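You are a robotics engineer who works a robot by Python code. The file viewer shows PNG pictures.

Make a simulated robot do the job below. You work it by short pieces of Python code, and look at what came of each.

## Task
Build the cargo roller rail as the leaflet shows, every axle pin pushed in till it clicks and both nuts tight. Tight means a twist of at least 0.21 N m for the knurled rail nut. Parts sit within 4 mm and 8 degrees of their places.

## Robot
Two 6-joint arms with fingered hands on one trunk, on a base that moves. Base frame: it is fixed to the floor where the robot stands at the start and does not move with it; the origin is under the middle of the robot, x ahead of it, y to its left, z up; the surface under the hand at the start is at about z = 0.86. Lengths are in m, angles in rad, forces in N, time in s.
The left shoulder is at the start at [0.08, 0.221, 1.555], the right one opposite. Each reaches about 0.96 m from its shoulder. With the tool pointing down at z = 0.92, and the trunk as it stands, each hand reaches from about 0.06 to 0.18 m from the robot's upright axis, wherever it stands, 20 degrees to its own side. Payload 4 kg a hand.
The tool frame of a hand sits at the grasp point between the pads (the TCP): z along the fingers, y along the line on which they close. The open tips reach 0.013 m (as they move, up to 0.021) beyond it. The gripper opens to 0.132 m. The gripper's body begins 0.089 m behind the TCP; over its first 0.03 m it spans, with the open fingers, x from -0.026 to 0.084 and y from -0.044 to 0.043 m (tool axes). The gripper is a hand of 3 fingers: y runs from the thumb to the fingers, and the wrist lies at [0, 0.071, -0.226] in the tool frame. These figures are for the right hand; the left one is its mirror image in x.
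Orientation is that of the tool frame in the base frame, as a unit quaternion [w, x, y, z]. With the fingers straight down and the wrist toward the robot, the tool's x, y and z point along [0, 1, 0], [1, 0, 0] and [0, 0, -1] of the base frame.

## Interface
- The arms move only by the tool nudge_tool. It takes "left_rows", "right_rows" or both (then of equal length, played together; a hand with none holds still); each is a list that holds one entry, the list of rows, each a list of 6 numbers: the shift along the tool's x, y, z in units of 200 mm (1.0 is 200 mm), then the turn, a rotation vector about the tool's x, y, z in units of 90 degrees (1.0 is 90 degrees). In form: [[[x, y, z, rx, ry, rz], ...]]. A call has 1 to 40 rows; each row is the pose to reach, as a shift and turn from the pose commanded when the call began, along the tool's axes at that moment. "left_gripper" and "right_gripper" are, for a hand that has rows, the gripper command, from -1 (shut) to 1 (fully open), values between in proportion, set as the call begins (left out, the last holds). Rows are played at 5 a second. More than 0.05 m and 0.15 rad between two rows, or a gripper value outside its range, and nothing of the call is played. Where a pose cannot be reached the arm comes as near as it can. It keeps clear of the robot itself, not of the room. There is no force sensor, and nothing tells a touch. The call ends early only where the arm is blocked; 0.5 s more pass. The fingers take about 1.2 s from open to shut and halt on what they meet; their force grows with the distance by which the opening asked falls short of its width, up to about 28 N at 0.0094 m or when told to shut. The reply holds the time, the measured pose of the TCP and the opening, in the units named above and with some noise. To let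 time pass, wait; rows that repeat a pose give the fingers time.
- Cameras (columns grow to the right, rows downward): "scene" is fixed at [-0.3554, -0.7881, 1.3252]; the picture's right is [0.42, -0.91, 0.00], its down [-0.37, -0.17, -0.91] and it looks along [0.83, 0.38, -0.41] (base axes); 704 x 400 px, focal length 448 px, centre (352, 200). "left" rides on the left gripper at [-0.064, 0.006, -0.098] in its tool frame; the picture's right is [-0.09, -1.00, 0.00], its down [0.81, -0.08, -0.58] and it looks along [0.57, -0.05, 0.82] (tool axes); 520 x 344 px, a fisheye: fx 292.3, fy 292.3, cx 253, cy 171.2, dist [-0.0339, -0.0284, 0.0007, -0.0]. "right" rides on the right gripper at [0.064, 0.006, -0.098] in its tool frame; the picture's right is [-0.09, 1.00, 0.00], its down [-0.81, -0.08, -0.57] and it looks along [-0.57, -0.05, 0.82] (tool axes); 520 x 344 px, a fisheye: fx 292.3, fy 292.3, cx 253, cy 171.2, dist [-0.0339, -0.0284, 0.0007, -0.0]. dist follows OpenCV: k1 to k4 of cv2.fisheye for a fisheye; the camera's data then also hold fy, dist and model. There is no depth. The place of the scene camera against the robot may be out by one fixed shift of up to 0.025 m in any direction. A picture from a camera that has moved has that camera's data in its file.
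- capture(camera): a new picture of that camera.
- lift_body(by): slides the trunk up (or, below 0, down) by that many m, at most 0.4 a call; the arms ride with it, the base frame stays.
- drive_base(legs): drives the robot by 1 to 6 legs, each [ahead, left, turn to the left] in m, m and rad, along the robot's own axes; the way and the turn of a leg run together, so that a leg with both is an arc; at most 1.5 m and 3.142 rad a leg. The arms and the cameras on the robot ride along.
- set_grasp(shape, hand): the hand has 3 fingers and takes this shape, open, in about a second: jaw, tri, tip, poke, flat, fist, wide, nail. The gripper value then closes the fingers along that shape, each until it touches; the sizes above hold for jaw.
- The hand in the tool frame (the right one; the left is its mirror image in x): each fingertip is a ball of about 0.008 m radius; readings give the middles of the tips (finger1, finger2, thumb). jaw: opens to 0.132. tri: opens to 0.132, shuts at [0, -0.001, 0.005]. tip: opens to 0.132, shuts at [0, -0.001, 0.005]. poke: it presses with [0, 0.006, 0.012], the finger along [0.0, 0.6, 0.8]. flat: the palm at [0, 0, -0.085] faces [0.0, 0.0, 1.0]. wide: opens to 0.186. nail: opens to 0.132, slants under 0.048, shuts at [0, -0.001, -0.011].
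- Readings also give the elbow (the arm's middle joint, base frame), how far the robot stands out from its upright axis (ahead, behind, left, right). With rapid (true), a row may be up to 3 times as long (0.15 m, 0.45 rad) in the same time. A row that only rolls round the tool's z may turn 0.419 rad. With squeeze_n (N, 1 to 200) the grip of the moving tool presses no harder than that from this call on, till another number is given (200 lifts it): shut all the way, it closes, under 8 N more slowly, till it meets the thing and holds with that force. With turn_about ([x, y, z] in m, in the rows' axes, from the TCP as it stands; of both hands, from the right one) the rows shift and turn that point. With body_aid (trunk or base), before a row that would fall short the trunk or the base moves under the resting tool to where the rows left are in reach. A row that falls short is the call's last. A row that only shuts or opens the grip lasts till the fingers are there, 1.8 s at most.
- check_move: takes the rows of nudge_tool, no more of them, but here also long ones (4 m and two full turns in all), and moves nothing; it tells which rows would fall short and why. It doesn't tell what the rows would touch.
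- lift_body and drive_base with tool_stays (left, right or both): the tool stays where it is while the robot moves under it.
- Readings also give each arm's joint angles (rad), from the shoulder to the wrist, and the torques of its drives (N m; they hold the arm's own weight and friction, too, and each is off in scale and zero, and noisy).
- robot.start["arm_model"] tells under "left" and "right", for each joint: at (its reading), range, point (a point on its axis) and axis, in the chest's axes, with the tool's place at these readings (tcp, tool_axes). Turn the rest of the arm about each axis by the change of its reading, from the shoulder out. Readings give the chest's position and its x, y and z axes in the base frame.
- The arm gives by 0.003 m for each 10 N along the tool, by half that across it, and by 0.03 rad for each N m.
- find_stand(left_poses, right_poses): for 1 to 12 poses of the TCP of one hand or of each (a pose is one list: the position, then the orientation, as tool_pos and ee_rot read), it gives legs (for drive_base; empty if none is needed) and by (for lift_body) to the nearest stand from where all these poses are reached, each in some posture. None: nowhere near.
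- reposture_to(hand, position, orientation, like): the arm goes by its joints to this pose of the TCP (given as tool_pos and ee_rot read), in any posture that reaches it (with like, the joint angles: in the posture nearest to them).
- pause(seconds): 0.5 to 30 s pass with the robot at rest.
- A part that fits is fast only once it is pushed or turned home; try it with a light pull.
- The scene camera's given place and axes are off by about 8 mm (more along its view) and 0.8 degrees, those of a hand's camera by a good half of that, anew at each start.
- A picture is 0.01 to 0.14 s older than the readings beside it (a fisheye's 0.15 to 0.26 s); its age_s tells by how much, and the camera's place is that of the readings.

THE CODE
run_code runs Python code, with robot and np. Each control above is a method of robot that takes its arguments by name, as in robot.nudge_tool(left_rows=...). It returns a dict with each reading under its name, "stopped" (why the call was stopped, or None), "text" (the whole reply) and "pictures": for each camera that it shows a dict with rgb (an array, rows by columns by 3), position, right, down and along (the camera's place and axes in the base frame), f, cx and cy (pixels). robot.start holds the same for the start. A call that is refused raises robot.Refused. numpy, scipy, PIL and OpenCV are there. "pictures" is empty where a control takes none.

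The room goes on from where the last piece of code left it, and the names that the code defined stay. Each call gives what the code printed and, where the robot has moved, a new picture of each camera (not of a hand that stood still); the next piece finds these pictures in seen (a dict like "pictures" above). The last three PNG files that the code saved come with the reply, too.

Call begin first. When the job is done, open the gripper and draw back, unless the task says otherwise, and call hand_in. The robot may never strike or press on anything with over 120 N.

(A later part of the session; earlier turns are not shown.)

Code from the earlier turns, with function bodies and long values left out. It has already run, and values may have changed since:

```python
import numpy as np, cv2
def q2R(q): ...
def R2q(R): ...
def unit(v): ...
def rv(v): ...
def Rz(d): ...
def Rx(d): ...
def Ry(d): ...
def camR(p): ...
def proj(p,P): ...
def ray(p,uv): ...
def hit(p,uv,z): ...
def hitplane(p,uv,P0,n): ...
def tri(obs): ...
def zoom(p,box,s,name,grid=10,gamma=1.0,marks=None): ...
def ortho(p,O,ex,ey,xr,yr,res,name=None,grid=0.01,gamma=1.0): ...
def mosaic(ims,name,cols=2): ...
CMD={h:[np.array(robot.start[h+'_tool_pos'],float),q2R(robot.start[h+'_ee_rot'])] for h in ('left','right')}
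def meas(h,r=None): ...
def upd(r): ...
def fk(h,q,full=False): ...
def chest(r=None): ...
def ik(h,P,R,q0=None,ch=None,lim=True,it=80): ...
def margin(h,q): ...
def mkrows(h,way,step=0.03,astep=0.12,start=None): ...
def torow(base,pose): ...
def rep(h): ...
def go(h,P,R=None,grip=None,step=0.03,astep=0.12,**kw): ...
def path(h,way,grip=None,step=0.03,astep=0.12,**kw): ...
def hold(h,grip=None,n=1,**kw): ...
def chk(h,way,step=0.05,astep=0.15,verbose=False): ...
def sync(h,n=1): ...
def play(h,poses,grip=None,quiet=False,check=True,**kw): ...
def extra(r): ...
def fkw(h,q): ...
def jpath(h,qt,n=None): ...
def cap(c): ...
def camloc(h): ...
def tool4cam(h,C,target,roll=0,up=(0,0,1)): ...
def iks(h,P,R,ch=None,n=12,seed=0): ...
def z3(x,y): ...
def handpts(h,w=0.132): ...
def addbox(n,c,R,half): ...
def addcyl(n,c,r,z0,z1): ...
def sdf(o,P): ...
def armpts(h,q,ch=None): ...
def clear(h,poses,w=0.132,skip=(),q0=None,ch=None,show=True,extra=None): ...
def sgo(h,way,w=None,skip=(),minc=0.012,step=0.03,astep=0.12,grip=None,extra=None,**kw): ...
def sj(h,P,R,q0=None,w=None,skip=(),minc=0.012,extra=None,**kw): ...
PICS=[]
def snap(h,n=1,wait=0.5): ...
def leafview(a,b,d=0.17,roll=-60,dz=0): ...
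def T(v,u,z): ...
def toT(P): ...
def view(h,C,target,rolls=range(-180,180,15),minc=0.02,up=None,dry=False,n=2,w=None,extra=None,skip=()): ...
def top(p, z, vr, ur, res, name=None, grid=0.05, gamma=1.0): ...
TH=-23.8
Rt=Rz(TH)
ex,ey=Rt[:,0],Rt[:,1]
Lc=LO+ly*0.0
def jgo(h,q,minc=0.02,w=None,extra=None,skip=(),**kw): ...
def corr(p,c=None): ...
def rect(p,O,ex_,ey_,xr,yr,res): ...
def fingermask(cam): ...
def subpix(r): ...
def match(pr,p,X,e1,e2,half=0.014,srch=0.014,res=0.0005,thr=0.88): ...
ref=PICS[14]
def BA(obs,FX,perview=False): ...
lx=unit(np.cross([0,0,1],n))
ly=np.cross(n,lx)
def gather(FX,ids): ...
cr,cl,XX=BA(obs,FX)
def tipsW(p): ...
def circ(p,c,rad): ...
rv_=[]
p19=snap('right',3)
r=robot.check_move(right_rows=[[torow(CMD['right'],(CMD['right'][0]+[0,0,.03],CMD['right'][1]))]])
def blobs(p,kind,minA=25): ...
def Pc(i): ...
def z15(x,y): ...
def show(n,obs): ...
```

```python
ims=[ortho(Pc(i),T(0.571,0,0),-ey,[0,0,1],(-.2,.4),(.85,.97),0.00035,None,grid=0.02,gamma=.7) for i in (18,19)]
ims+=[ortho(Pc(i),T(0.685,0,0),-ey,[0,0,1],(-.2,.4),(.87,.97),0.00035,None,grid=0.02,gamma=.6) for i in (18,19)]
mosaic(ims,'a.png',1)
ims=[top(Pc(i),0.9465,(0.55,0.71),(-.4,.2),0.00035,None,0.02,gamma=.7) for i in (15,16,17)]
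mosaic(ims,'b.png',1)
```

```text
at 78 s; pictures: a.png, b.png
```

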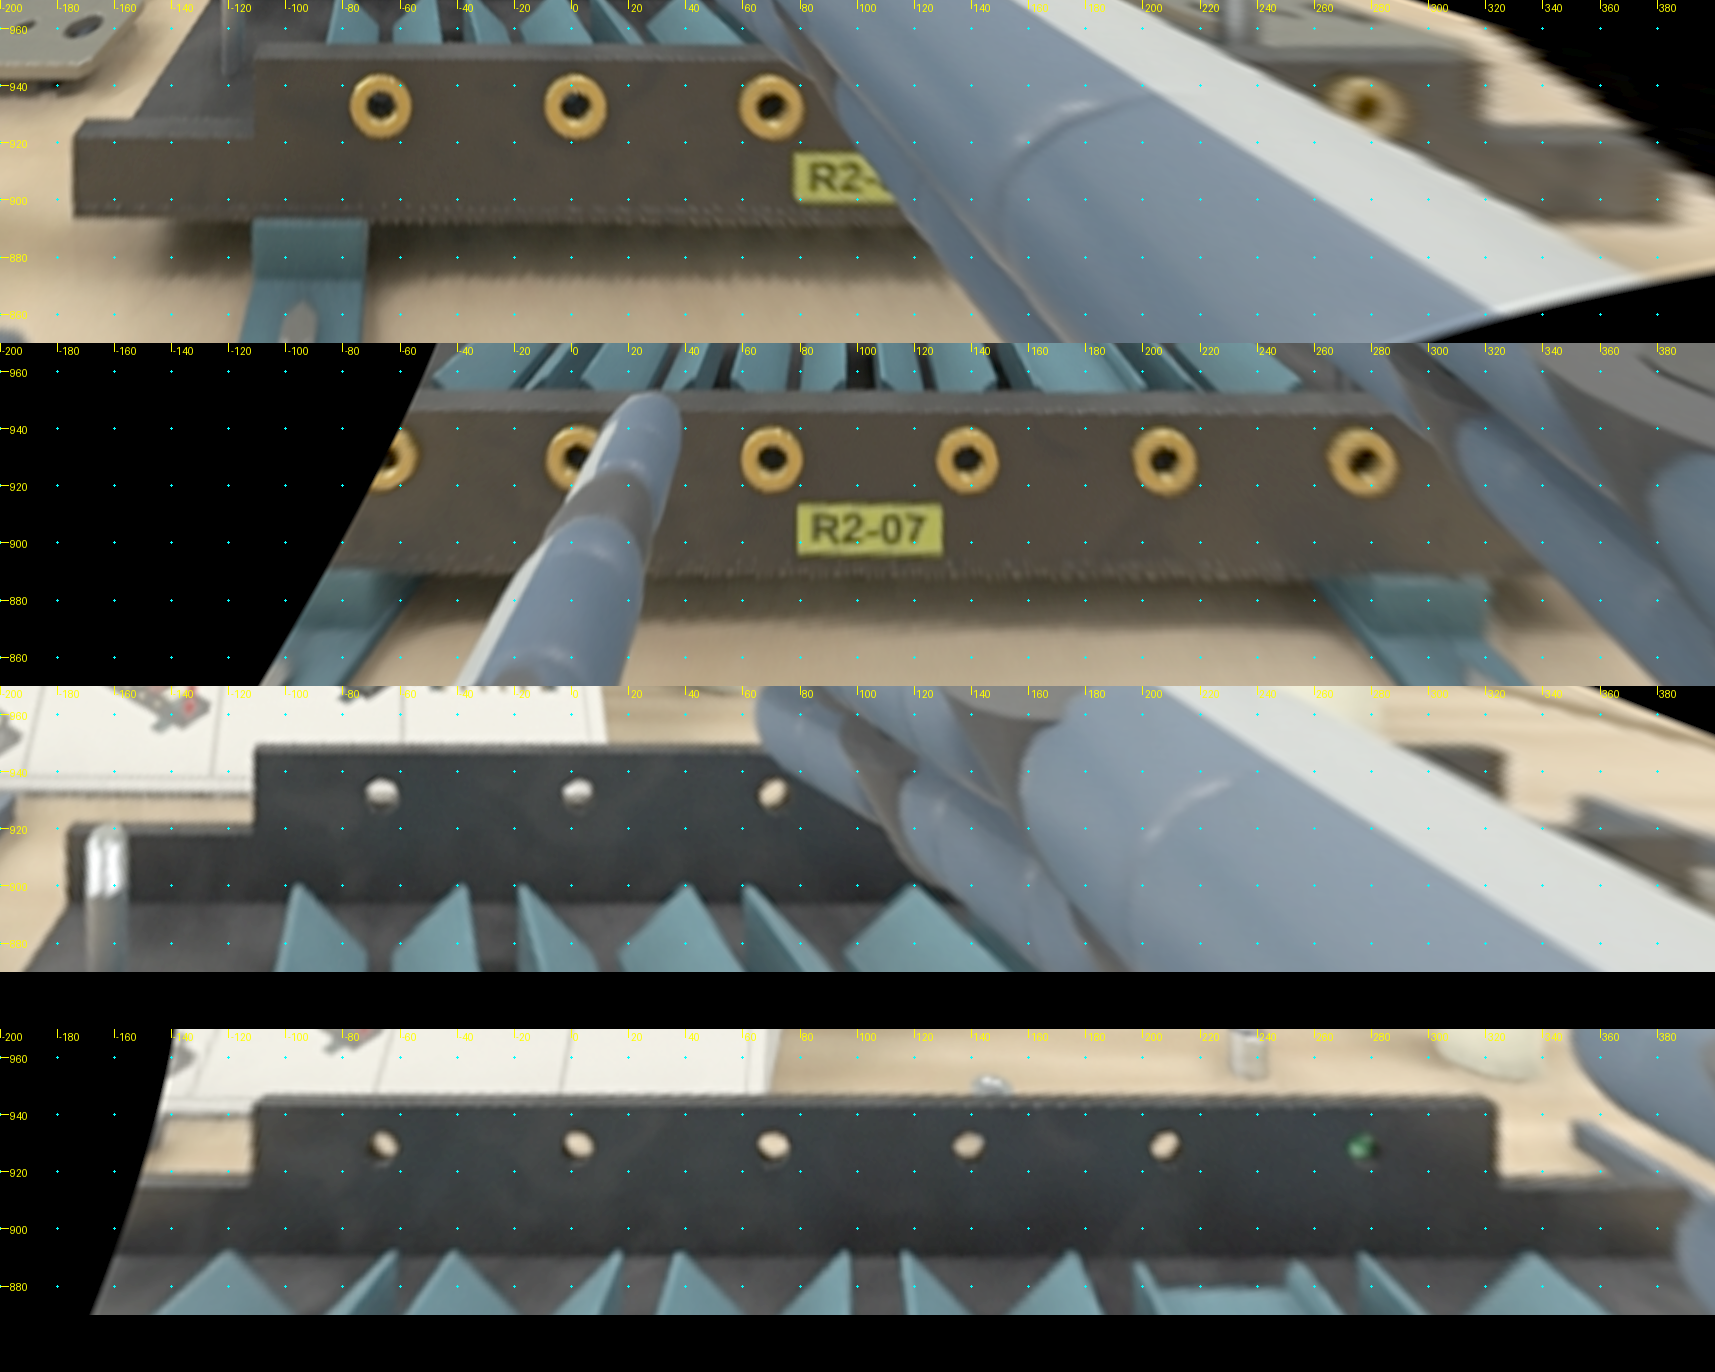

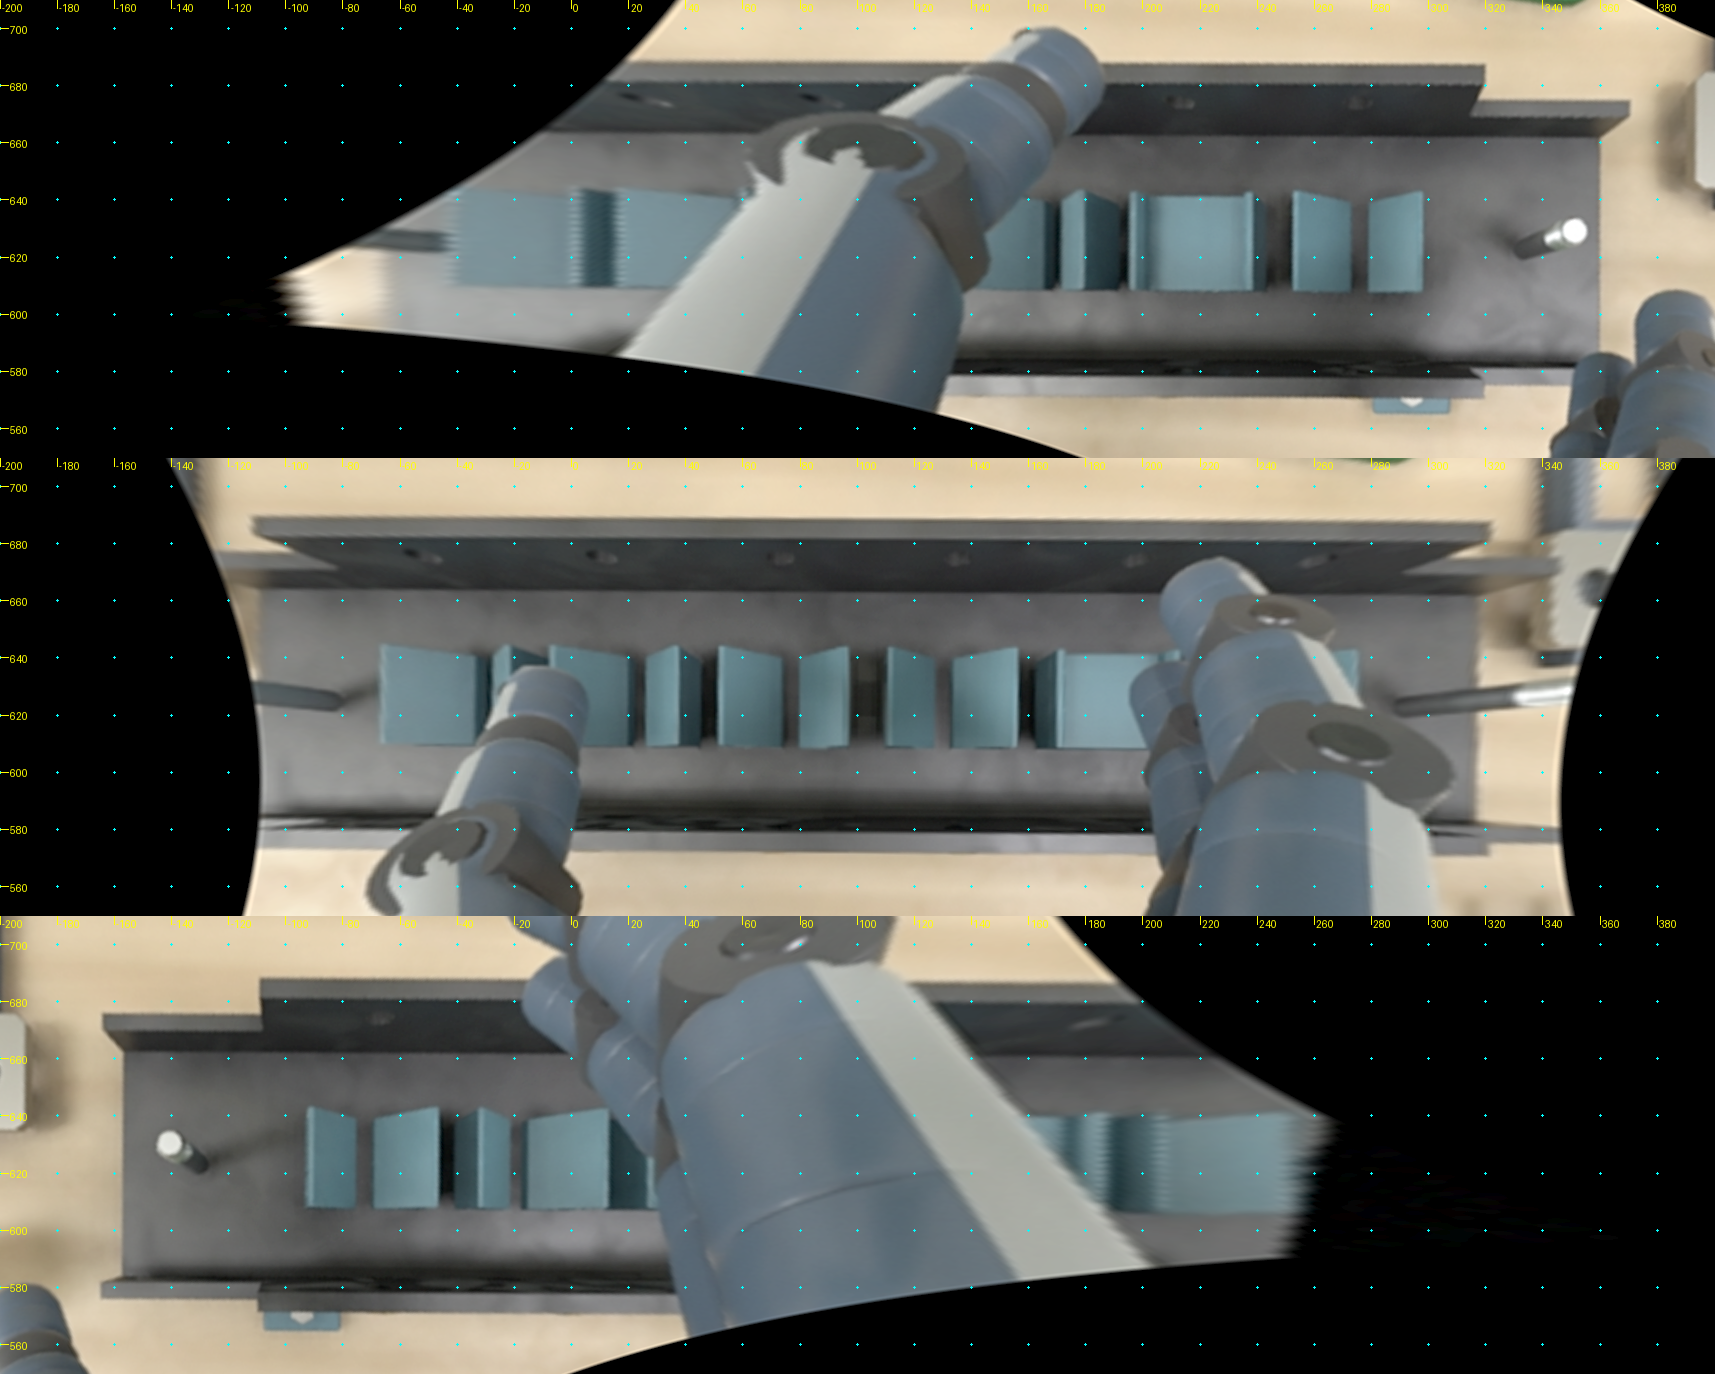

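```python
FX=list(XX.values())
def leafres(p):
    out=[]
    for Xk in FX:
        uv=match(corr(ref),p,Xk,lx,ly,srch=0.006,thr=0.85)
        if uv is not None: out.append(uv-proj(p,Xk)[0])
    out=np.array(out)
    return (len(out),out.mean(0).round(2),out.std(0).round(2)) if len(out) else None
for i in (16,17,18,19): print(i,leafres(Pc(i)),PICS[i]['r']['chest position'],PICS[i]['position'])
for k in range(3):
    p=snap('right',1,1.0); print(p['position'],p['along'],p['r']['right_tool_pos'],p['r']['chest position'],blobs(p,'gold')[2:4],leafres(corr(p)))
```

```text
16 (1, array([0.11, 0.12]), array([0., 0.])) [0.0019, -0.0005, 1.5841] [ 0.5086 -0.3332  1.1213]
17 (3, array([0.13, 0.64]), array([0.06, 0.06])) [0.0021, -0.0003, 1.5841] [ 0.5877 -0.1492  1.123 ]
18 (32, array([-0.95, -1.1 ]), array([0.18, 0.33])) [0.0011, 0.0005, 1.583] [ 0.4077 -0.1121  1.0729]
19 (14, array([-0.34,  1.22]), array([0.13, 0.1 ])) [0.0009, 0.0005, 1.583] [ 0.3581 -0.2579  1.093 ]
[ 0.3586 -0.2587  1.0937] [ 0.5238 -0.4919 -0.6956] [0.4219, -0.3157, 1.0164] [0.0009, 0.0006, 1.583] [(array([239.4, 192.5]), array([18.3, 29.7])), (array([145.1, 183.9]), array([19.2, 29. ]))] (14, array([-0.  ,  0.35]), array([0.12, 0.09]))
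[ 0.3586 -0.2587  1.0937] [ 0.5238 -0.4919 -0.6955] [0.422, -0.3157, 1.0164] [0.0009, 0.0005, 1.583] [(array([239.5, 192.6]), array([18.1, 29.6])), (array([145.2, 183.9]), array([19.3, 28.7]))] (14, array([-0.  ,  0.36]), array([0.12, 0.09]))
[ 0.3586 -0.2587  1.0937] [ 0.5238 -0.4919 -0.6955] [0.422, -0.3157, 1.0164] [0.0009, 0.0005, 1.583] [(array([239.6, 192.4]), array([18.1, 29.4])), (array([145. , 183.7]), array([19.3, 28.6]))] (14, array([0.  , 0.35]), array([0.12, 0.09]))
at 81 s; pictures: scene
```

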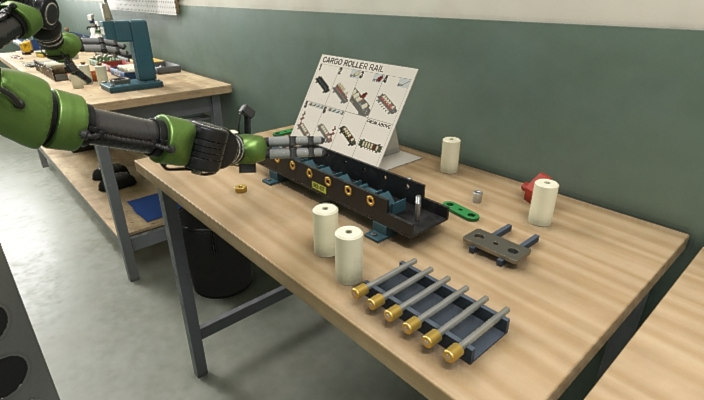

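```python
_play0=play
def selfok(h,poses,say=True):
    n=len(poses); idx=sorted(set(np.linspace(0,n-1,min(n,30)).round().astype(int)))
    rows=[torow(CMD[h],poses[i]) for i in idx]
    # keep the rotation vectors continuous
    if any(np.linalg.norm(np.array(a[3:])-b[3:])>1.5 for a,b in zip(rows,rows[1:])): return True
    r=robot.check_move(**{h+'_rows':[rows]})
    bad='would fall short' in r['text'] and ('row ' in r['text'].split('\n')[0])
    if bad and say: print(r['text'].split('\n')[0])
    return not bad
def play(h,poses,grip=None,quiet=False,check=True,**kw):
    if check and len(poses)>2 and not selfok(h,poses): raise RuntimeError('check_move refuses')
    return _play0(h,poses,grip,quiet,check,**kw)
sync('right')
jgo('right',[0.35,-0.2,2.15,0.6,-0.9,1.0])
print(robot.check_move(right_rows=[[torow(CMD['right'],(CMD['right'][0]+[0,0,.03],CMD['right'][1]))]])['text'])
jgo('left',[0.3,-0.15,2.45,-0.3,-0.9,-1.0])
r=upd(robot.drive_base(legs=[[0,0,np.radians(TH)-0.002]])); print(r['text'])
for h in ('left','right'): sync(h)
```

```text
clear right [('rail', (0.065, 0, 16)), ('r1', (0.125, 0, 12)), ('table', (0.152, 0, 16)), ('r2', (0.203, 0, 11))] n 9 ikerr 0.0000 margin 0.42 q [ 0.35 -0.19  2.14  0.6  -0.91  1.01]
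right t84 P [ 0.5698 -0.382   1.2174] err mm [-0.5  0.1 -1.5] deg [-0.2  0.  -0.2] w 0.132 q [ 0.35 -0.2   2.15  0.6  -0.9   1.  ]
every row is in reach
right fingertips at the last pose, as now bent (base frame): [[0.542, -0.447, 1.273], [0.533, -0.447, 1.251], [0.61, -0.321, 1.23]]
clear left [('table', (0.264, 0, 16)), ('r0', (0.32, 0, 8)), ('rail', (0.427, 0, 8)), ('leafstand', (0.503, 0, 8))] n 8 ikerr 0.0000 margin 0.13 q [ 0.28 -0.13  2.43 -0.34 -0.91 -0.98]
left t86 P [0.5622 0.3377 1.4068] err mm [-5.6  1.6  1.2] deg [ 0.  -0.3  0.2] w 0.132 q [ 0.3  -0.16  2.46 -0.32 -0.89 -0.99]
clock: 88.0
left_tool_pos: [0.6508, 0.0777, 1.4067]
left_ee_rot: [0.318, 0.666, -0.059, 0.672]
left_grip_width: 0.132
left_shape: jaw
left_fingertips: [[-0.0123, 0.0739, 0.0055], [0.0122, 0.0738, 0.0056], [-0.0002, -0.0752, 0.0036]]
left_joint angles: [0.297, -0.159, 0.0, 2.456, -0.321, -0.895, -0.988]
left_joint torques: [0.69, 8.76, -0.43, 7.04, 0.03, 0.72, 0.0]
left_elbow: [0.1431, 0.1711, 1.2096]
right_tool_pos: [0.3629, -0.5839, 1.218]
right_ee_rot: [0.345, 0.745, -0.309, 0.48]
right_grip_width: 0.132
right_shape: jaw
right_fingertips: [[0.0122, 0.0742, 0.0051], [-0.0115, 0.0736, 0.005], [0.0003, -0.0754, 0.0037]]
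right_joint angles: [0.351, -0.201, 0.0, 2.154, 0.599, -0.902, 1.0]
right_joint torques: [-0.83, 6.08, -0.97, 7.45, 0.46, 0.98, 0.02]
right_elbow: [-0.0432, -0.2077, 1.2098]
trunk travel left (down, up): [-0.837, 0.003]
robot x, y, heading: [0.0025, -0.0018, -0.42]
stands out: [0.624, 0.29, 0.42, 0.46]
chest position: [0.0017, -0.0028, 1.5843]
chest axes: [[0.912, -0.4102, -0.0012], [0.4102, 0.912, 0.0006], [0.0009, -0.0011, 1.0]]
at 88 s; pictures: scene, right, left
```

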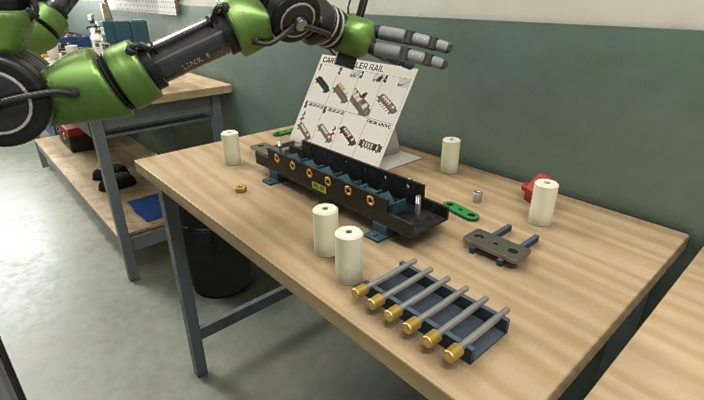

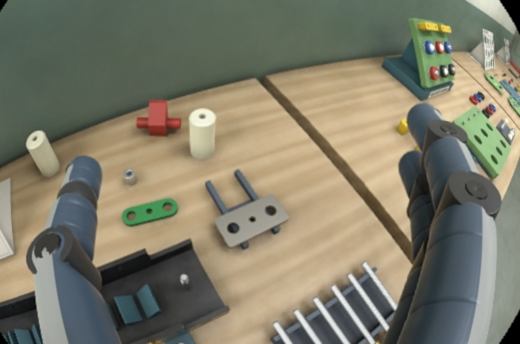

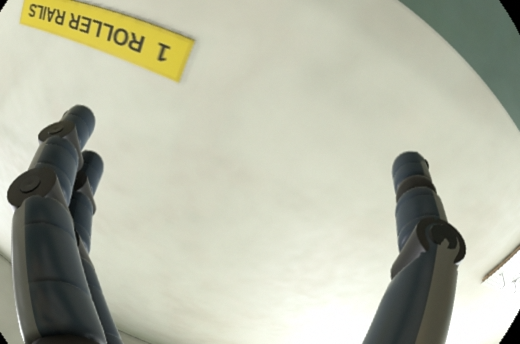

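```python
ims=[]
for shape in ('jaw','tri','tip','nail'):
    r=upd(robot.set_grasp(shape=shape,hand='right')); print(shape,extra(r))
    for g in (0.0,-0.4,-0.7,-1):
        r=hold('right',g,quiet=True); print('  ',g,r['right_grip_width'],r['right_fingertips'])
        if g in(-0.4,-1): ims.append(zoom(cap('right'),(100,60,420,344),1.2,None,grid=0))
mosaic(ims,'a.png',4)
r=upd(robot.set_grasp(shape='jaw',hand='right')); hold('right',1)
```

```text
jaw []
   0.0 0.0648 [[0.0117, 0.0411, 0.0053], [-0.0127, 0.0407, 0.0052], [-0.0001, -0.0417, 0.004]]
   -0.4 0.0404 [[0.012, 0.0271, 0.0046], [-0.0114, 0.0266, 0.0051], [-0.0006, -0.0276, 0.0043]]
   -0.7 0.0194 [[0.0125, 0.0153, 0.0039], [-0.0121, 0.0144, 0.0039], [0.0002, -0.0168, 0.0033]]
   -1 0.0 [[0.0121, 0.0004, 0.004], [-0.0116, -0.0007, 0.004], [-0.0001, -0.0009, 0.0004]]
tri []
   0.0 0.0656 [[0.0119, 0.0392, 0.005], [-0.0127, 0.0409, 0.0048], [0.0008, -0.0423, 0.0033]]
   -0.4 0.0402 [[0.012, 0.0282, 0.0058], [-0.0123, 0.0271, 0.0055], [0.0004, -0.0299, 0.0044]]
   -0.7 0.0196 [[0.0126, 0.0186, 0.005], [-0.0125, 0.0184, 0.0051], [0.0001, -0.0186, 0.0048]]
   -1 0.0001 [[0.0123, 0.0013, 0.0026], [-0.0121, 0.0018, 0.0027], [0.0003, 0.0009, 0.0]]
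tip []
   0.0 0.0651 [[0.011, 0.0409, 0.0047], [-0.0127, 0.041, 0.005], [-0.0006, -0.0419, 0.0032]]
   -0.4 0.0399 [[0.0115, 0.0271, 0.0054], [-0.0118, 0.0268, 0.0053], [0.0006, -0.0283, 0.0043]]
   -0.7 0.0199 [[0.0125, 0.0172, 0.0049], [-0.0124, 0.0174, 0.0055], [0.0, -0.0176, 0.0041]]
   -1 0.0 [[0.0123, 0.0006, 0.0026], [-0.0118, 0.0007, 0.0022], [-0.0004, -0.0017, 0.0003]]
nail []
   0.0 0.0677 [[0.0121, 0.0367, 0.003], [-0.0113, 0.0381, 0.0034], [0.0004, -0.0381, 0.0019]]
   -0.4 0.0387 [[0.0119, 0.0284, -0.0096], [-0.0115, 0.0281, -0.0107], [-0.0004, -0.0289, -0.011]]
   -0.7 0.0195 [[0.0121, 0.0191, -0.0109], [-0.0126, 0.0177, -0.0107], [0.0004, -0.0184, -0.0111]]
   -1 0.0003 [[0.0119, 0.0031, -0.0133], [-0.0124, 0.0035, -0.0121], [-0.0002, -0.0005, -0.0159]]
right t118 P [ 0.3627 -0.5821  1.2175] err mm [-0.2  1.8 -0.5] deg [0. 0. 0.] w 0.1313 q [ 0.35 -0.2   2.15  0.6  -0.9   1.  ]
at 118 s; pictures: scene, a.png
```

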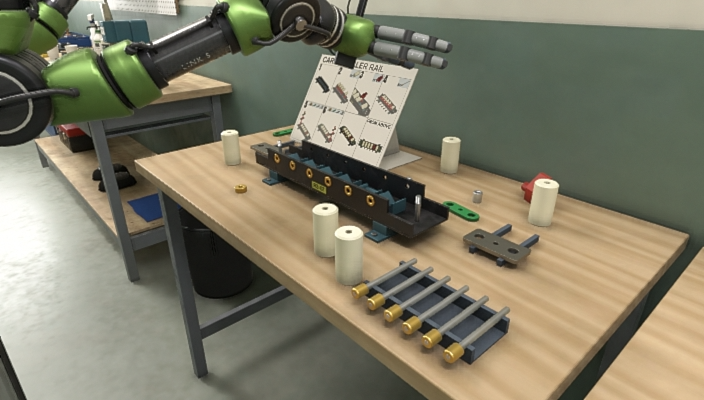

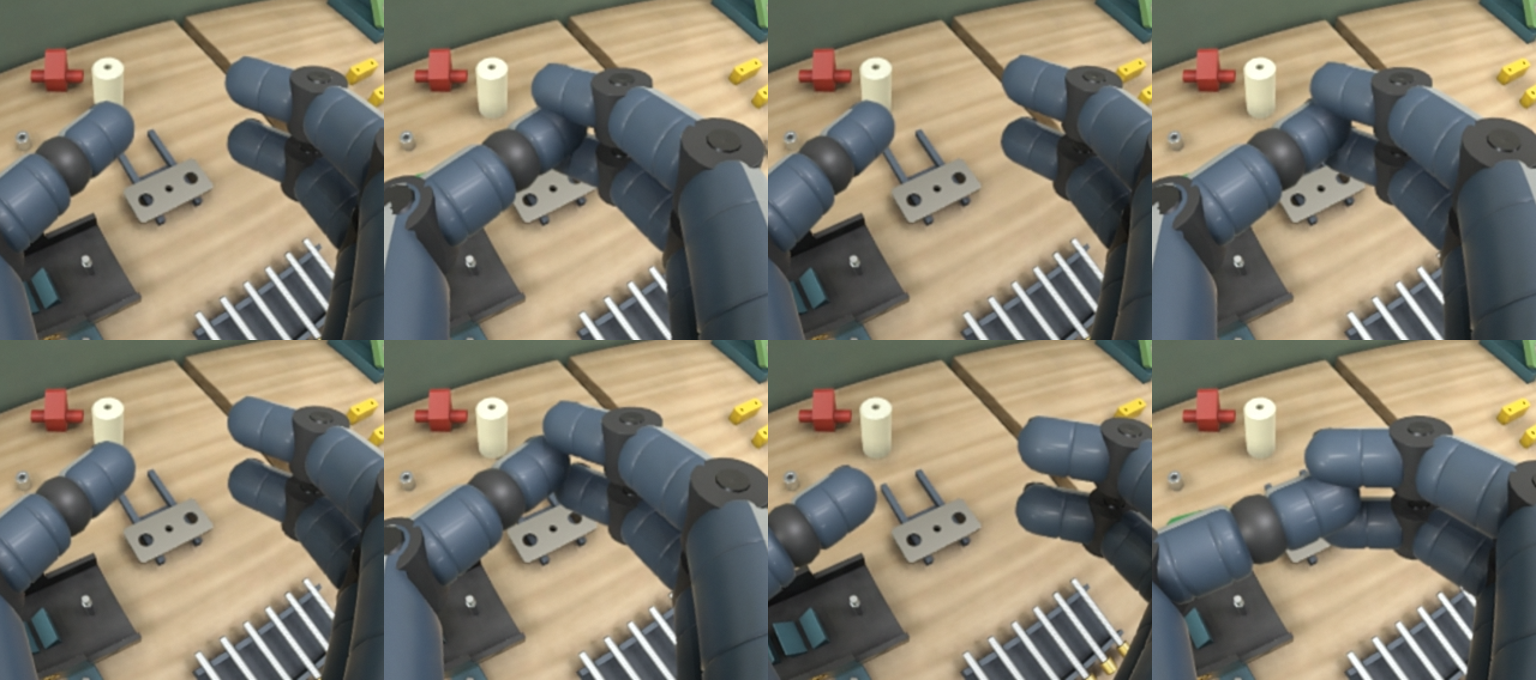

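```python
def side(p,x,res=0.00025,yr=(-.09,.09),zr=(-.03,.075)):
    P,R=meas(p['cam'],p['r']); return ortho(p,P+R[:,0]*x,R[:,1],-R[:,2],yr,zr,res,None,grid=0.01,gamma=.7)
ims=[]
def W(w): return float(np.clip(2*w/0.132-1,-1,1))
for w in (0.11,0.06,0.048,0.028,0.018,0.008):
    hold('right',W(w),quiet=True); p=corr(snap('right')); print(w,p['r']['right_grip_width'],p['r']['right_fingertips'])
    a=side(p,0.0); b=side(p,0.012); a.paste(b.crop((360,0,720,420)),(360,0)); ims.append(a)
mosaic(ims,'a.png',2); hold('right',1)
```

```text
0.11 0.1106 [[0.0115, 0.0633, 0.006], [-0.0119, 0.0631, 0.0049], [-0.0004, -0.0638, 0.0029]]
0.06 0.0597 [[0.0122, 0.0376, 0.0046], [-0.0121, 0.0368, 0.0049], [-0.0006, -0.039, 0.0047]]
0.048 0.0471 [[0.0126, 0.0315, 0.0061], [-0.0121, 0.0312, 0.0049], [-0.0002, -0.0327, 0.0037]]
0.028 0.0284 [[0.0118, 0.0237, 0.006], [-0.0114, 0.0226, 0.0051], [0.0, -0.0234, 0.004]]
0.018 0.0169 [[0.0121, 0.0165, 0.0047], [-0.0118, 0.0172, 0.0045], [0.0004, -0.0179, 0.0042]]
0.008 0.0068 [[0.0119, 0.012, 0.0059], [-0.0118, 0.0123, 0.0052], [0.0004, -0.013, 0.0038]]
right t130 P [ 0.3627 -0.5821  1.2175] err mm [-0.2  1.8 -0.5] deg [0. 0. 0.] w 0.1322 q [ 0.35 -0.2   2.15  0.6  -0.9   1.  ]
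at 130 s; pictures: scene, a.png
```

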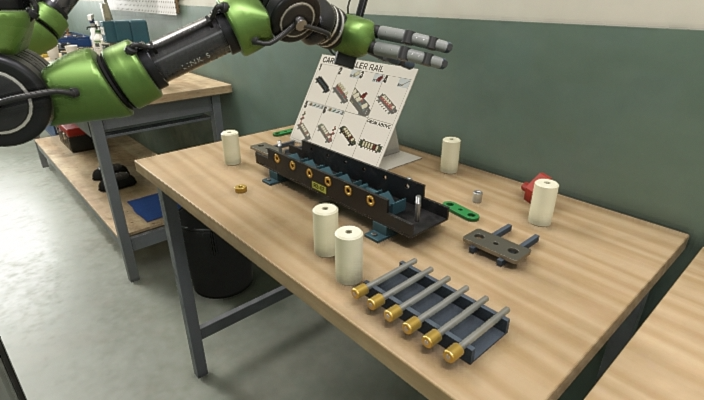

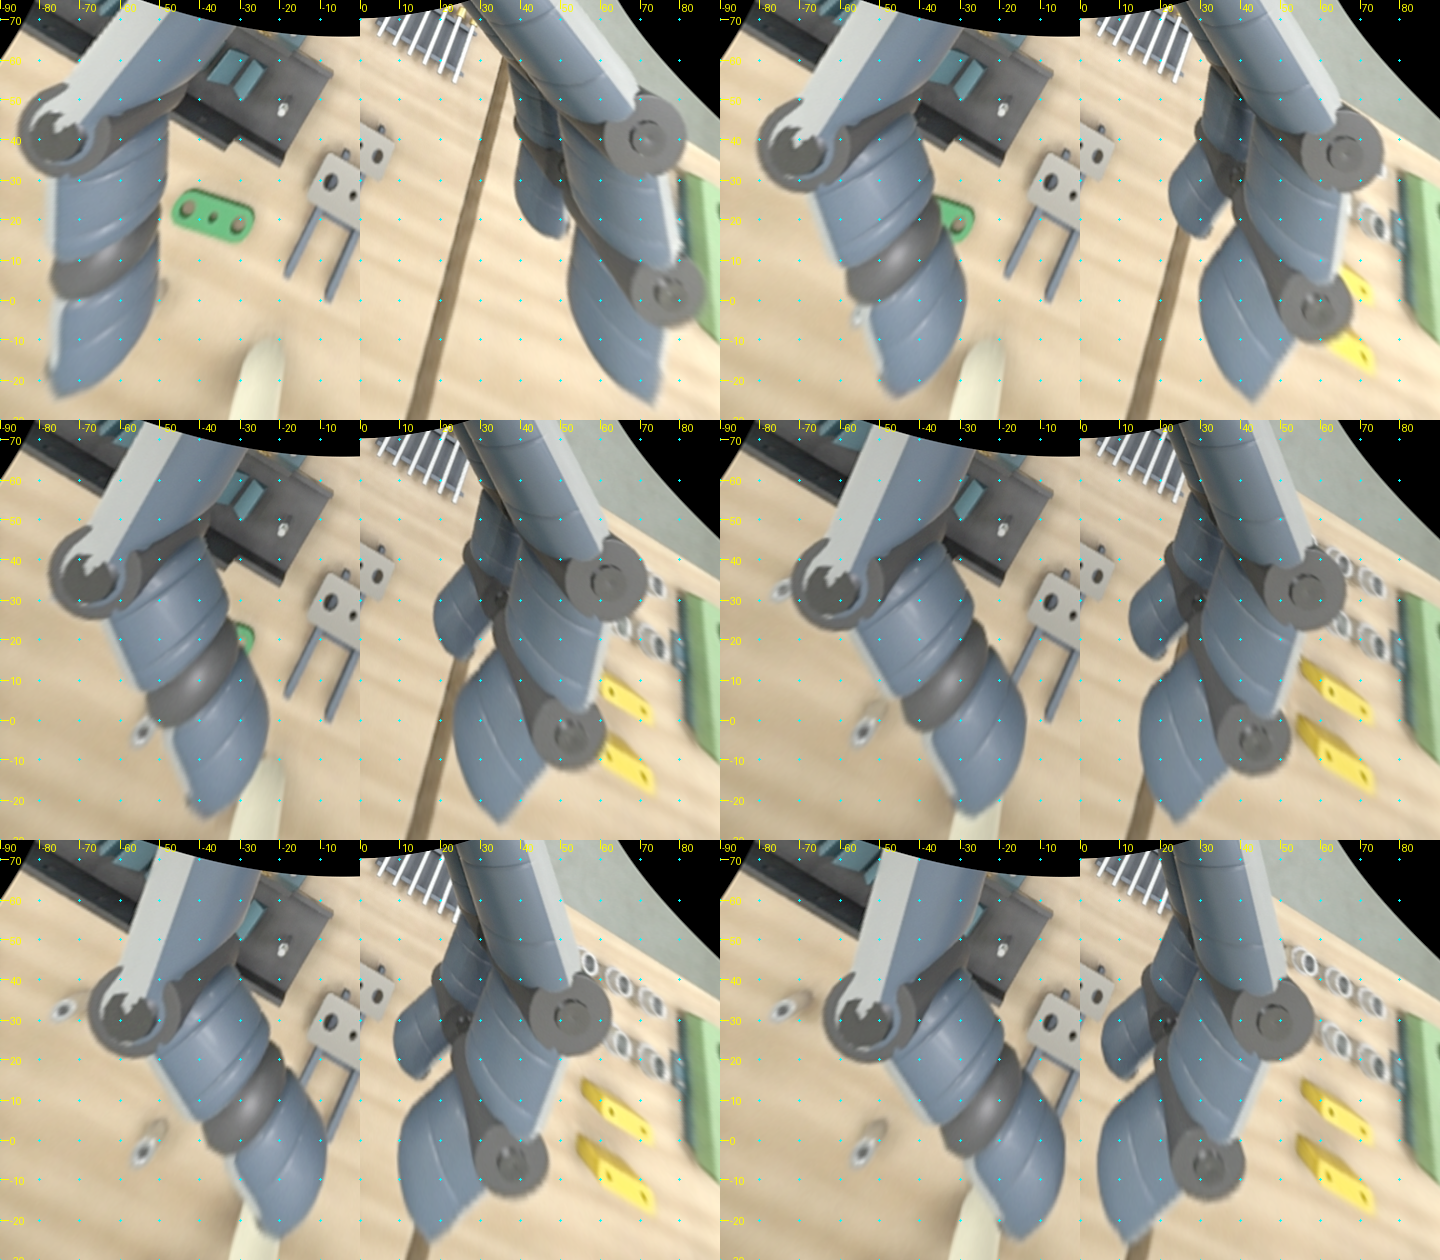

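```python
lib8=r'''
def W(w): return float(np.clip(2*w/0.132-1,-1,1))
def handpts(h,w=0.132):
    s=1 if h=='right' else -1; y=w/2+0.008; out=[]
    ws=[0.0,.018,.048,.06,.11,.132]
    d1=np.interp(w,ws,[.016,.015,.0125,.012,.001,-.004]); z1=np.interp(w,ws,[-.012,-.0124,-.0136,-.015,-.0185,-.018])
    y2=np.interp(w,ws,[.039,.044,.051,.055,.060,.062]); z2=np.interp(w,ws,[-.040,-.042,-.045,-.047,-.050,-.050])
    for x0,sg in ((.012,1),(-.012,1),(0,-1)):
        a=np.array([x0,sg*y,.005]); b=np.array([x0,sg*(y+d1-(.001 if sg<0 else 0)),z1]); c=np.array([x0,sg*(y2+(.002 if sg<0 else 0)),z2]); d=np.array([x0,sg*.028,-.095])
        e=.0005 if sg<0 else 0
        for k in range(3): out.append(list(a+(b-a)*k/3)+[.008+e])
        for k in range(3): out.append(list(b+(c-b)*k/3)+[.009+e+.0004*k])
        for k in range(3): out.append(list(c+(d-c)*k/3)+[.0115])
    out+=[[0,.016,-.115,.03],[0,-.016,-.115,.03],[0,0,-.14,.038],[0,.035,-.18,.042],[0,.071,-.226,.05],[s*.064,.006,-.108,.023],[s*.04,.01,-.13,.022],[-s*.03,.01,-.14,.025]]
    return np.array(out)
def Pc(i): return corr(PICS[i])
def show(n,obs):
    X,e=tri([(Pc(i),uv) for i,uv in obs]); print(n,toT(X),[tuple(v) for v in np.array(e).tolist()]); return X
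'''
open('lib8.py','w').write(lib8); exec(lib8)
addbox('rail',T(0.629,-0.105,0.905),Rt,[0.059,0.282,0.046])
v=[]
for C,tg in ((T(0.62,-0.05,1.2),Lc),(T(0.42,-0.30,1.16),T(0.46,-0.33,0.90)),(T(0.42,-0.50,1.14),T(0.46,-0.50,0.88)),(T(0.60,-0.42,1.16),T(0.46,-0.42,0.90))):
    try: v.append(view('right',C,tg,minc=0.025,n=3))
    except RuntimeError as e: print(C,e)
print(leafres(corr(v[0])))
mosaic([zoom(p,(0,0,520,344),1.5,None,grid=0,gamma=.8) for p in v],'a.png',2)
```

```text
view roll 30 clear 0.108 q [-0.46  0.16  1.38  0.54  0.25  2.12]
[ 0.5471 -0.2959  1.2   ] plan infeasible at 9/14 e=0.0000 q=[-0.26  0.09  1.54  1.45 -0.02  0.97]
view roll 30 clear 0.075 q [ 0.35 -0.46  2.07  0.72 -0.96  1.11]
right hand would fall short: row 7 (row 7: the arm would meet the robot's body; short by 0.005 m and 0.0 rad; the last pose is in reach with the trunk moved by -0.15 m; with body_aid the robot looks for a place from which the rows are in reach)
[ 0.2632 -0.444   1.16  ] check_move refuses
view roll 60 clear 0.097 q [ 0.77 -0.21  1.84  0.78 -0.95  1.28]
pic 29
view roll 30 clear 0.049 q [ 0.42  0.28  1.55  0.45 -1.71  1.54]
pic 30
None
at 135 s; pictures: scene, right, a.png
```

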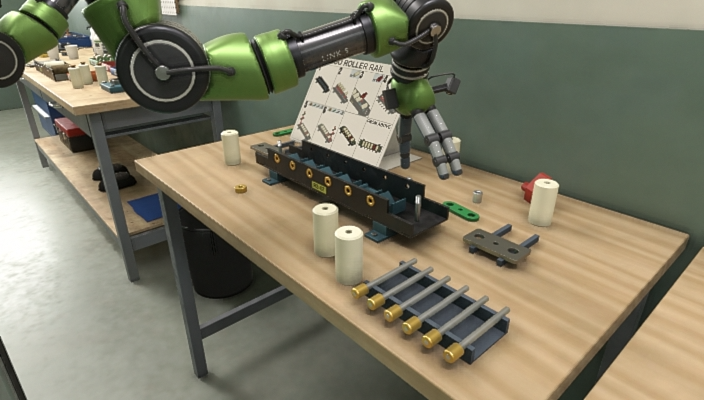

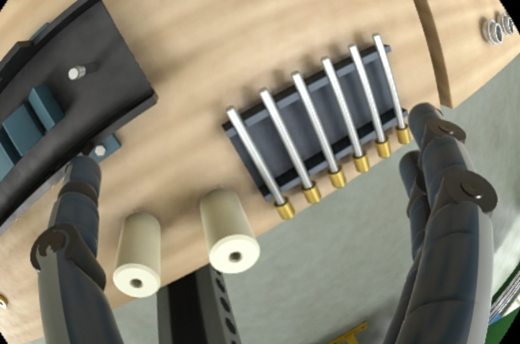

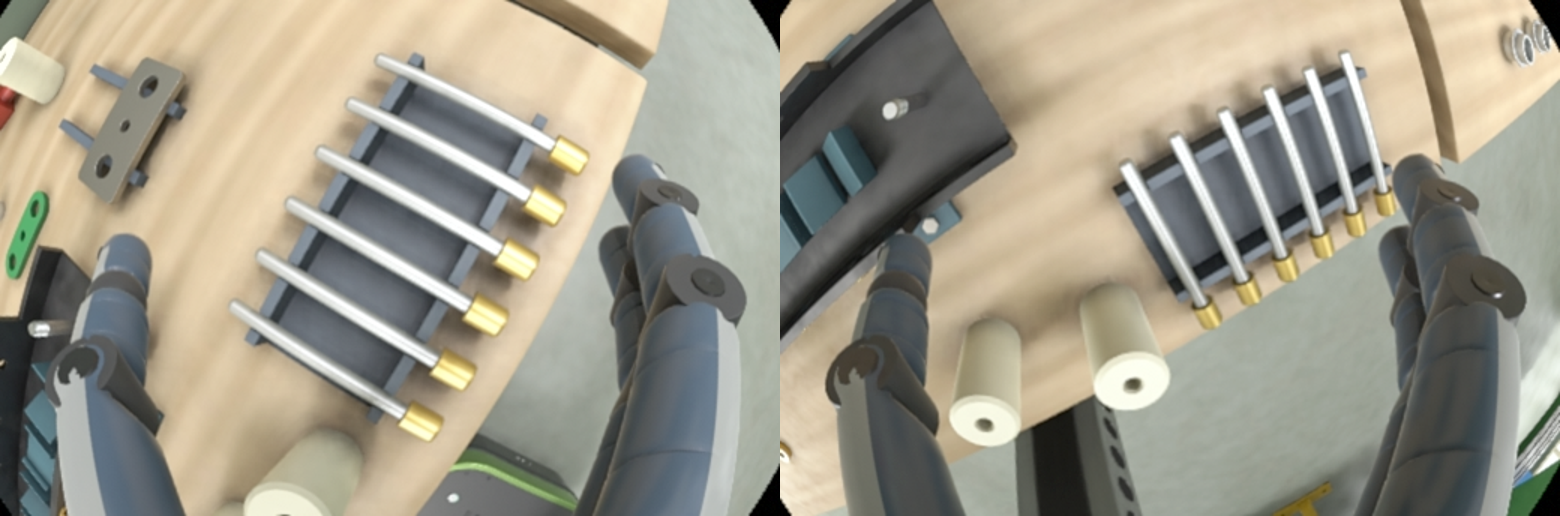

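```python
show('pin1 tip',[(29,z15(234,304)),(30,z15(1126,163))])
show('pin6 tip',[(29,z15(380,60)),(30,z15(1344,54))])
show('pin1 head',[(29,z15(421,422)),(30,z15(1208,315))])
show('pin3 head',[(29,z15(485,315)),(30,z15(1287,267))])
show('pin6 head',[(29,z15(568,155)),(30,z15(1385,200))])
show('studR',[(30,z15(891,110)),(15,z15(535,154))])
show('studR',[(30,z15(891,110)),(29,z15(32,329))])
show('roller3 top',[(30,z15(1132,384)),(5,(335,325))])
show('table corner',[(29,z15(647,70)),(30,z15(1441,160))])
ims=[top(Pc(i),0.886,(0.34,0.54),(-.66,-.22),0.0003,None,0.02) for i in (29,30)]
mosaic(ims,'a.png',1)
top(Pc(30),0.955,(0.36,0.52),(-.42,-.20),0.0002,'b.png',0.01)
```

```text
pin1 tip [ 0.5244 -0.4351  0.8859] [(-0.1, 0.8), (0.4, -0.6)]
pin6 tip [ 0.5227 -0.6132  0.8872] [(-0.0, 0.0), (0.0, -0.0)]
pin1 head [ 0.3924 -0.4338  0.8891] [(-0.1, 1.5), (0.6, -1.0)]
pin3 head [ 0.3933 -0.5048  0.8911] [(-0.1, 1.0), (0.4, -0.6)]
pin6 head [ 0.3924 -0.6128  0.8876] [(-0.0, 0.1), (0.1, -0.1)]
studR [ 0.6282 -0.3493  0.9495] [(-0.5, -0.8), (0.7, 1.1)]
studR [ 0.6277 -0.3501  0.9493] [(0.6, -1.0), (-0.1, 0.8)]
roller3 top [ 0.4222 -0.3688  0.9498] [(0.3, -0.1), (-0.2, 0.1)]
table corner [ 0.3486 -0.7545  0.8309] [(-0.1, 0.7), (0.5, -0.2)]
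at 135 s; pictures: a.png, b.png
```

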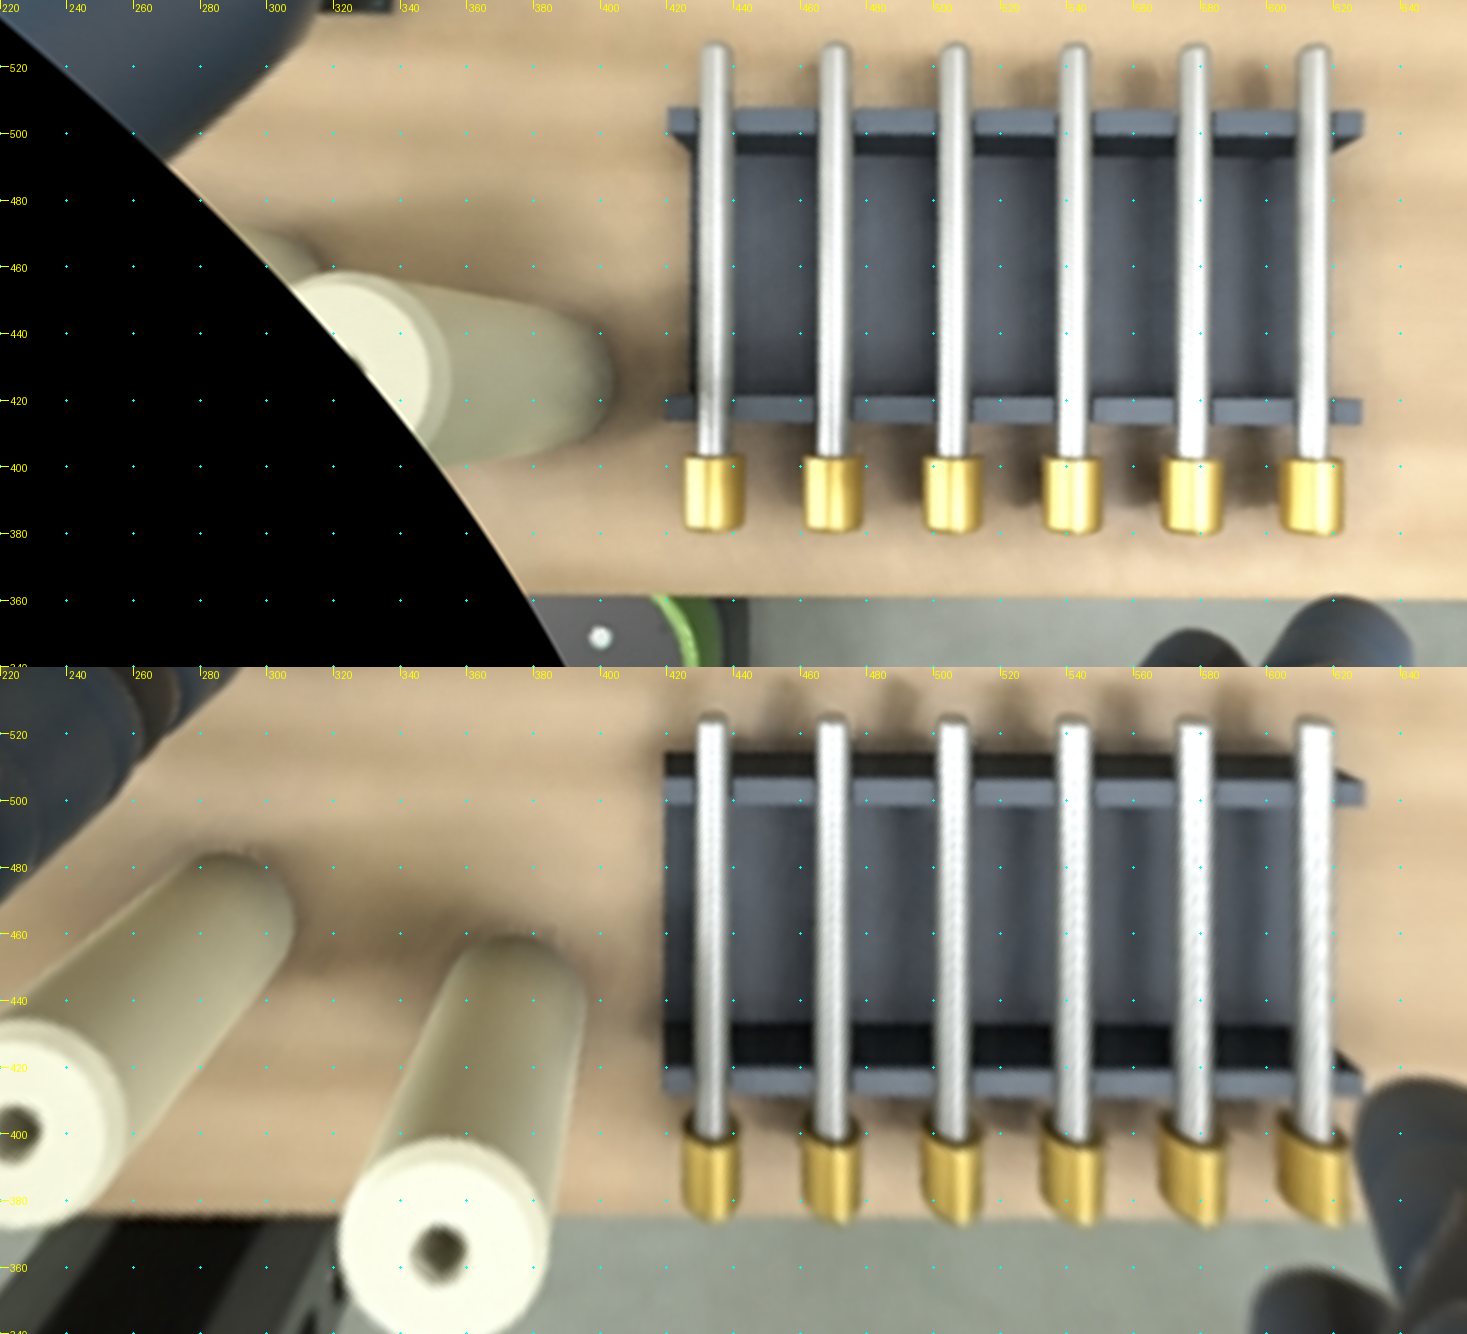

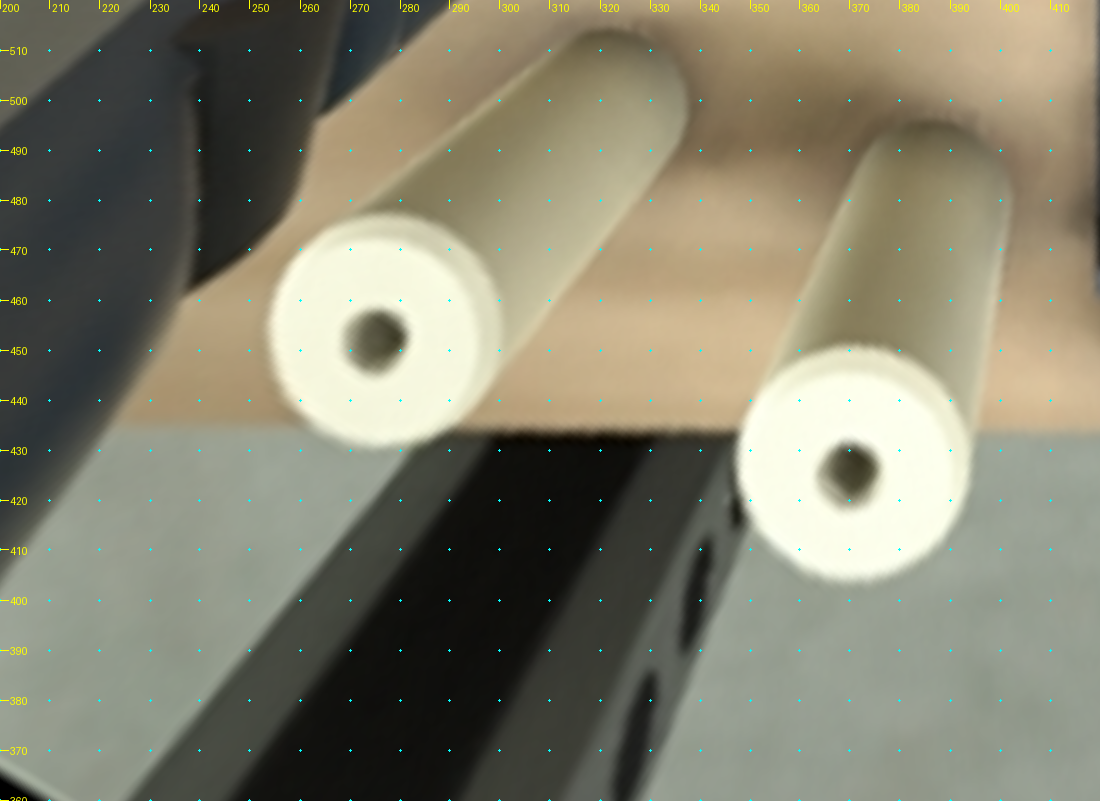

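```python
p=Pc(30); C=toT(p['position']); print(C)
zoom(p,(140,240,280,344),8,'a.png',grid=10,gamma=.6)
for uv in [(158,300),(160,340),(170,290),(173,340),(196,280),(207,340),(209,270),(226,340),(218,268),(240,340)]:
    d=toT(ray(p,uv)); print(uv,'slope du/dv',round(d[1]/d[0],3),'v at u=0: %.3f'%(C[0]-C[1]*d[0]/d[1]),'z there %.2f'%(C[2]-C[1]*d[2]/d[1]))
p=Pc(29); print(toT(hit(p,z15(575,510),0.25)),toT(hit(p,z15(470,450),0.25)))
```

```text
[ 0.5989 -0.4208  1.1509]
(158, 300) slope du/dv -0.806 v at u=0: 0.077 z there 0.58
(160, 340) slope du/dv -0.806 v at u=0: 0.077 z there 0.73
(170, 290) slope du/dv -0.717 v at u=0: 0.012 z there 0.49
(173, 340) slope du/dv -0.725 v at u=0: 0.018 z there 0.69
(196, 280) slope du/dv -0.541 v at u=0: -0.178 z there 0.29
(207, 340) slope du/dv -0.539 v at u=0: -0.182 z there 0.60
(209, 270) slope du/dv -0.454 v at u=0: -0.328 z there 0.10
(226, 340) slope du/dv -0.449 v at u=0: -0.338 z there 0.52
(218, 268) slope du/dv -0.401 v at u=0: -0.451 z there -0.02
(240, 340) slope du/dv -0.387 v at u=0: -0.487 z there 0.46
[-0.1329 -0.2258  0.25  ] [ 0.1844 -0.2519  0.25  ]
at 135 s; pictures: a.png
```

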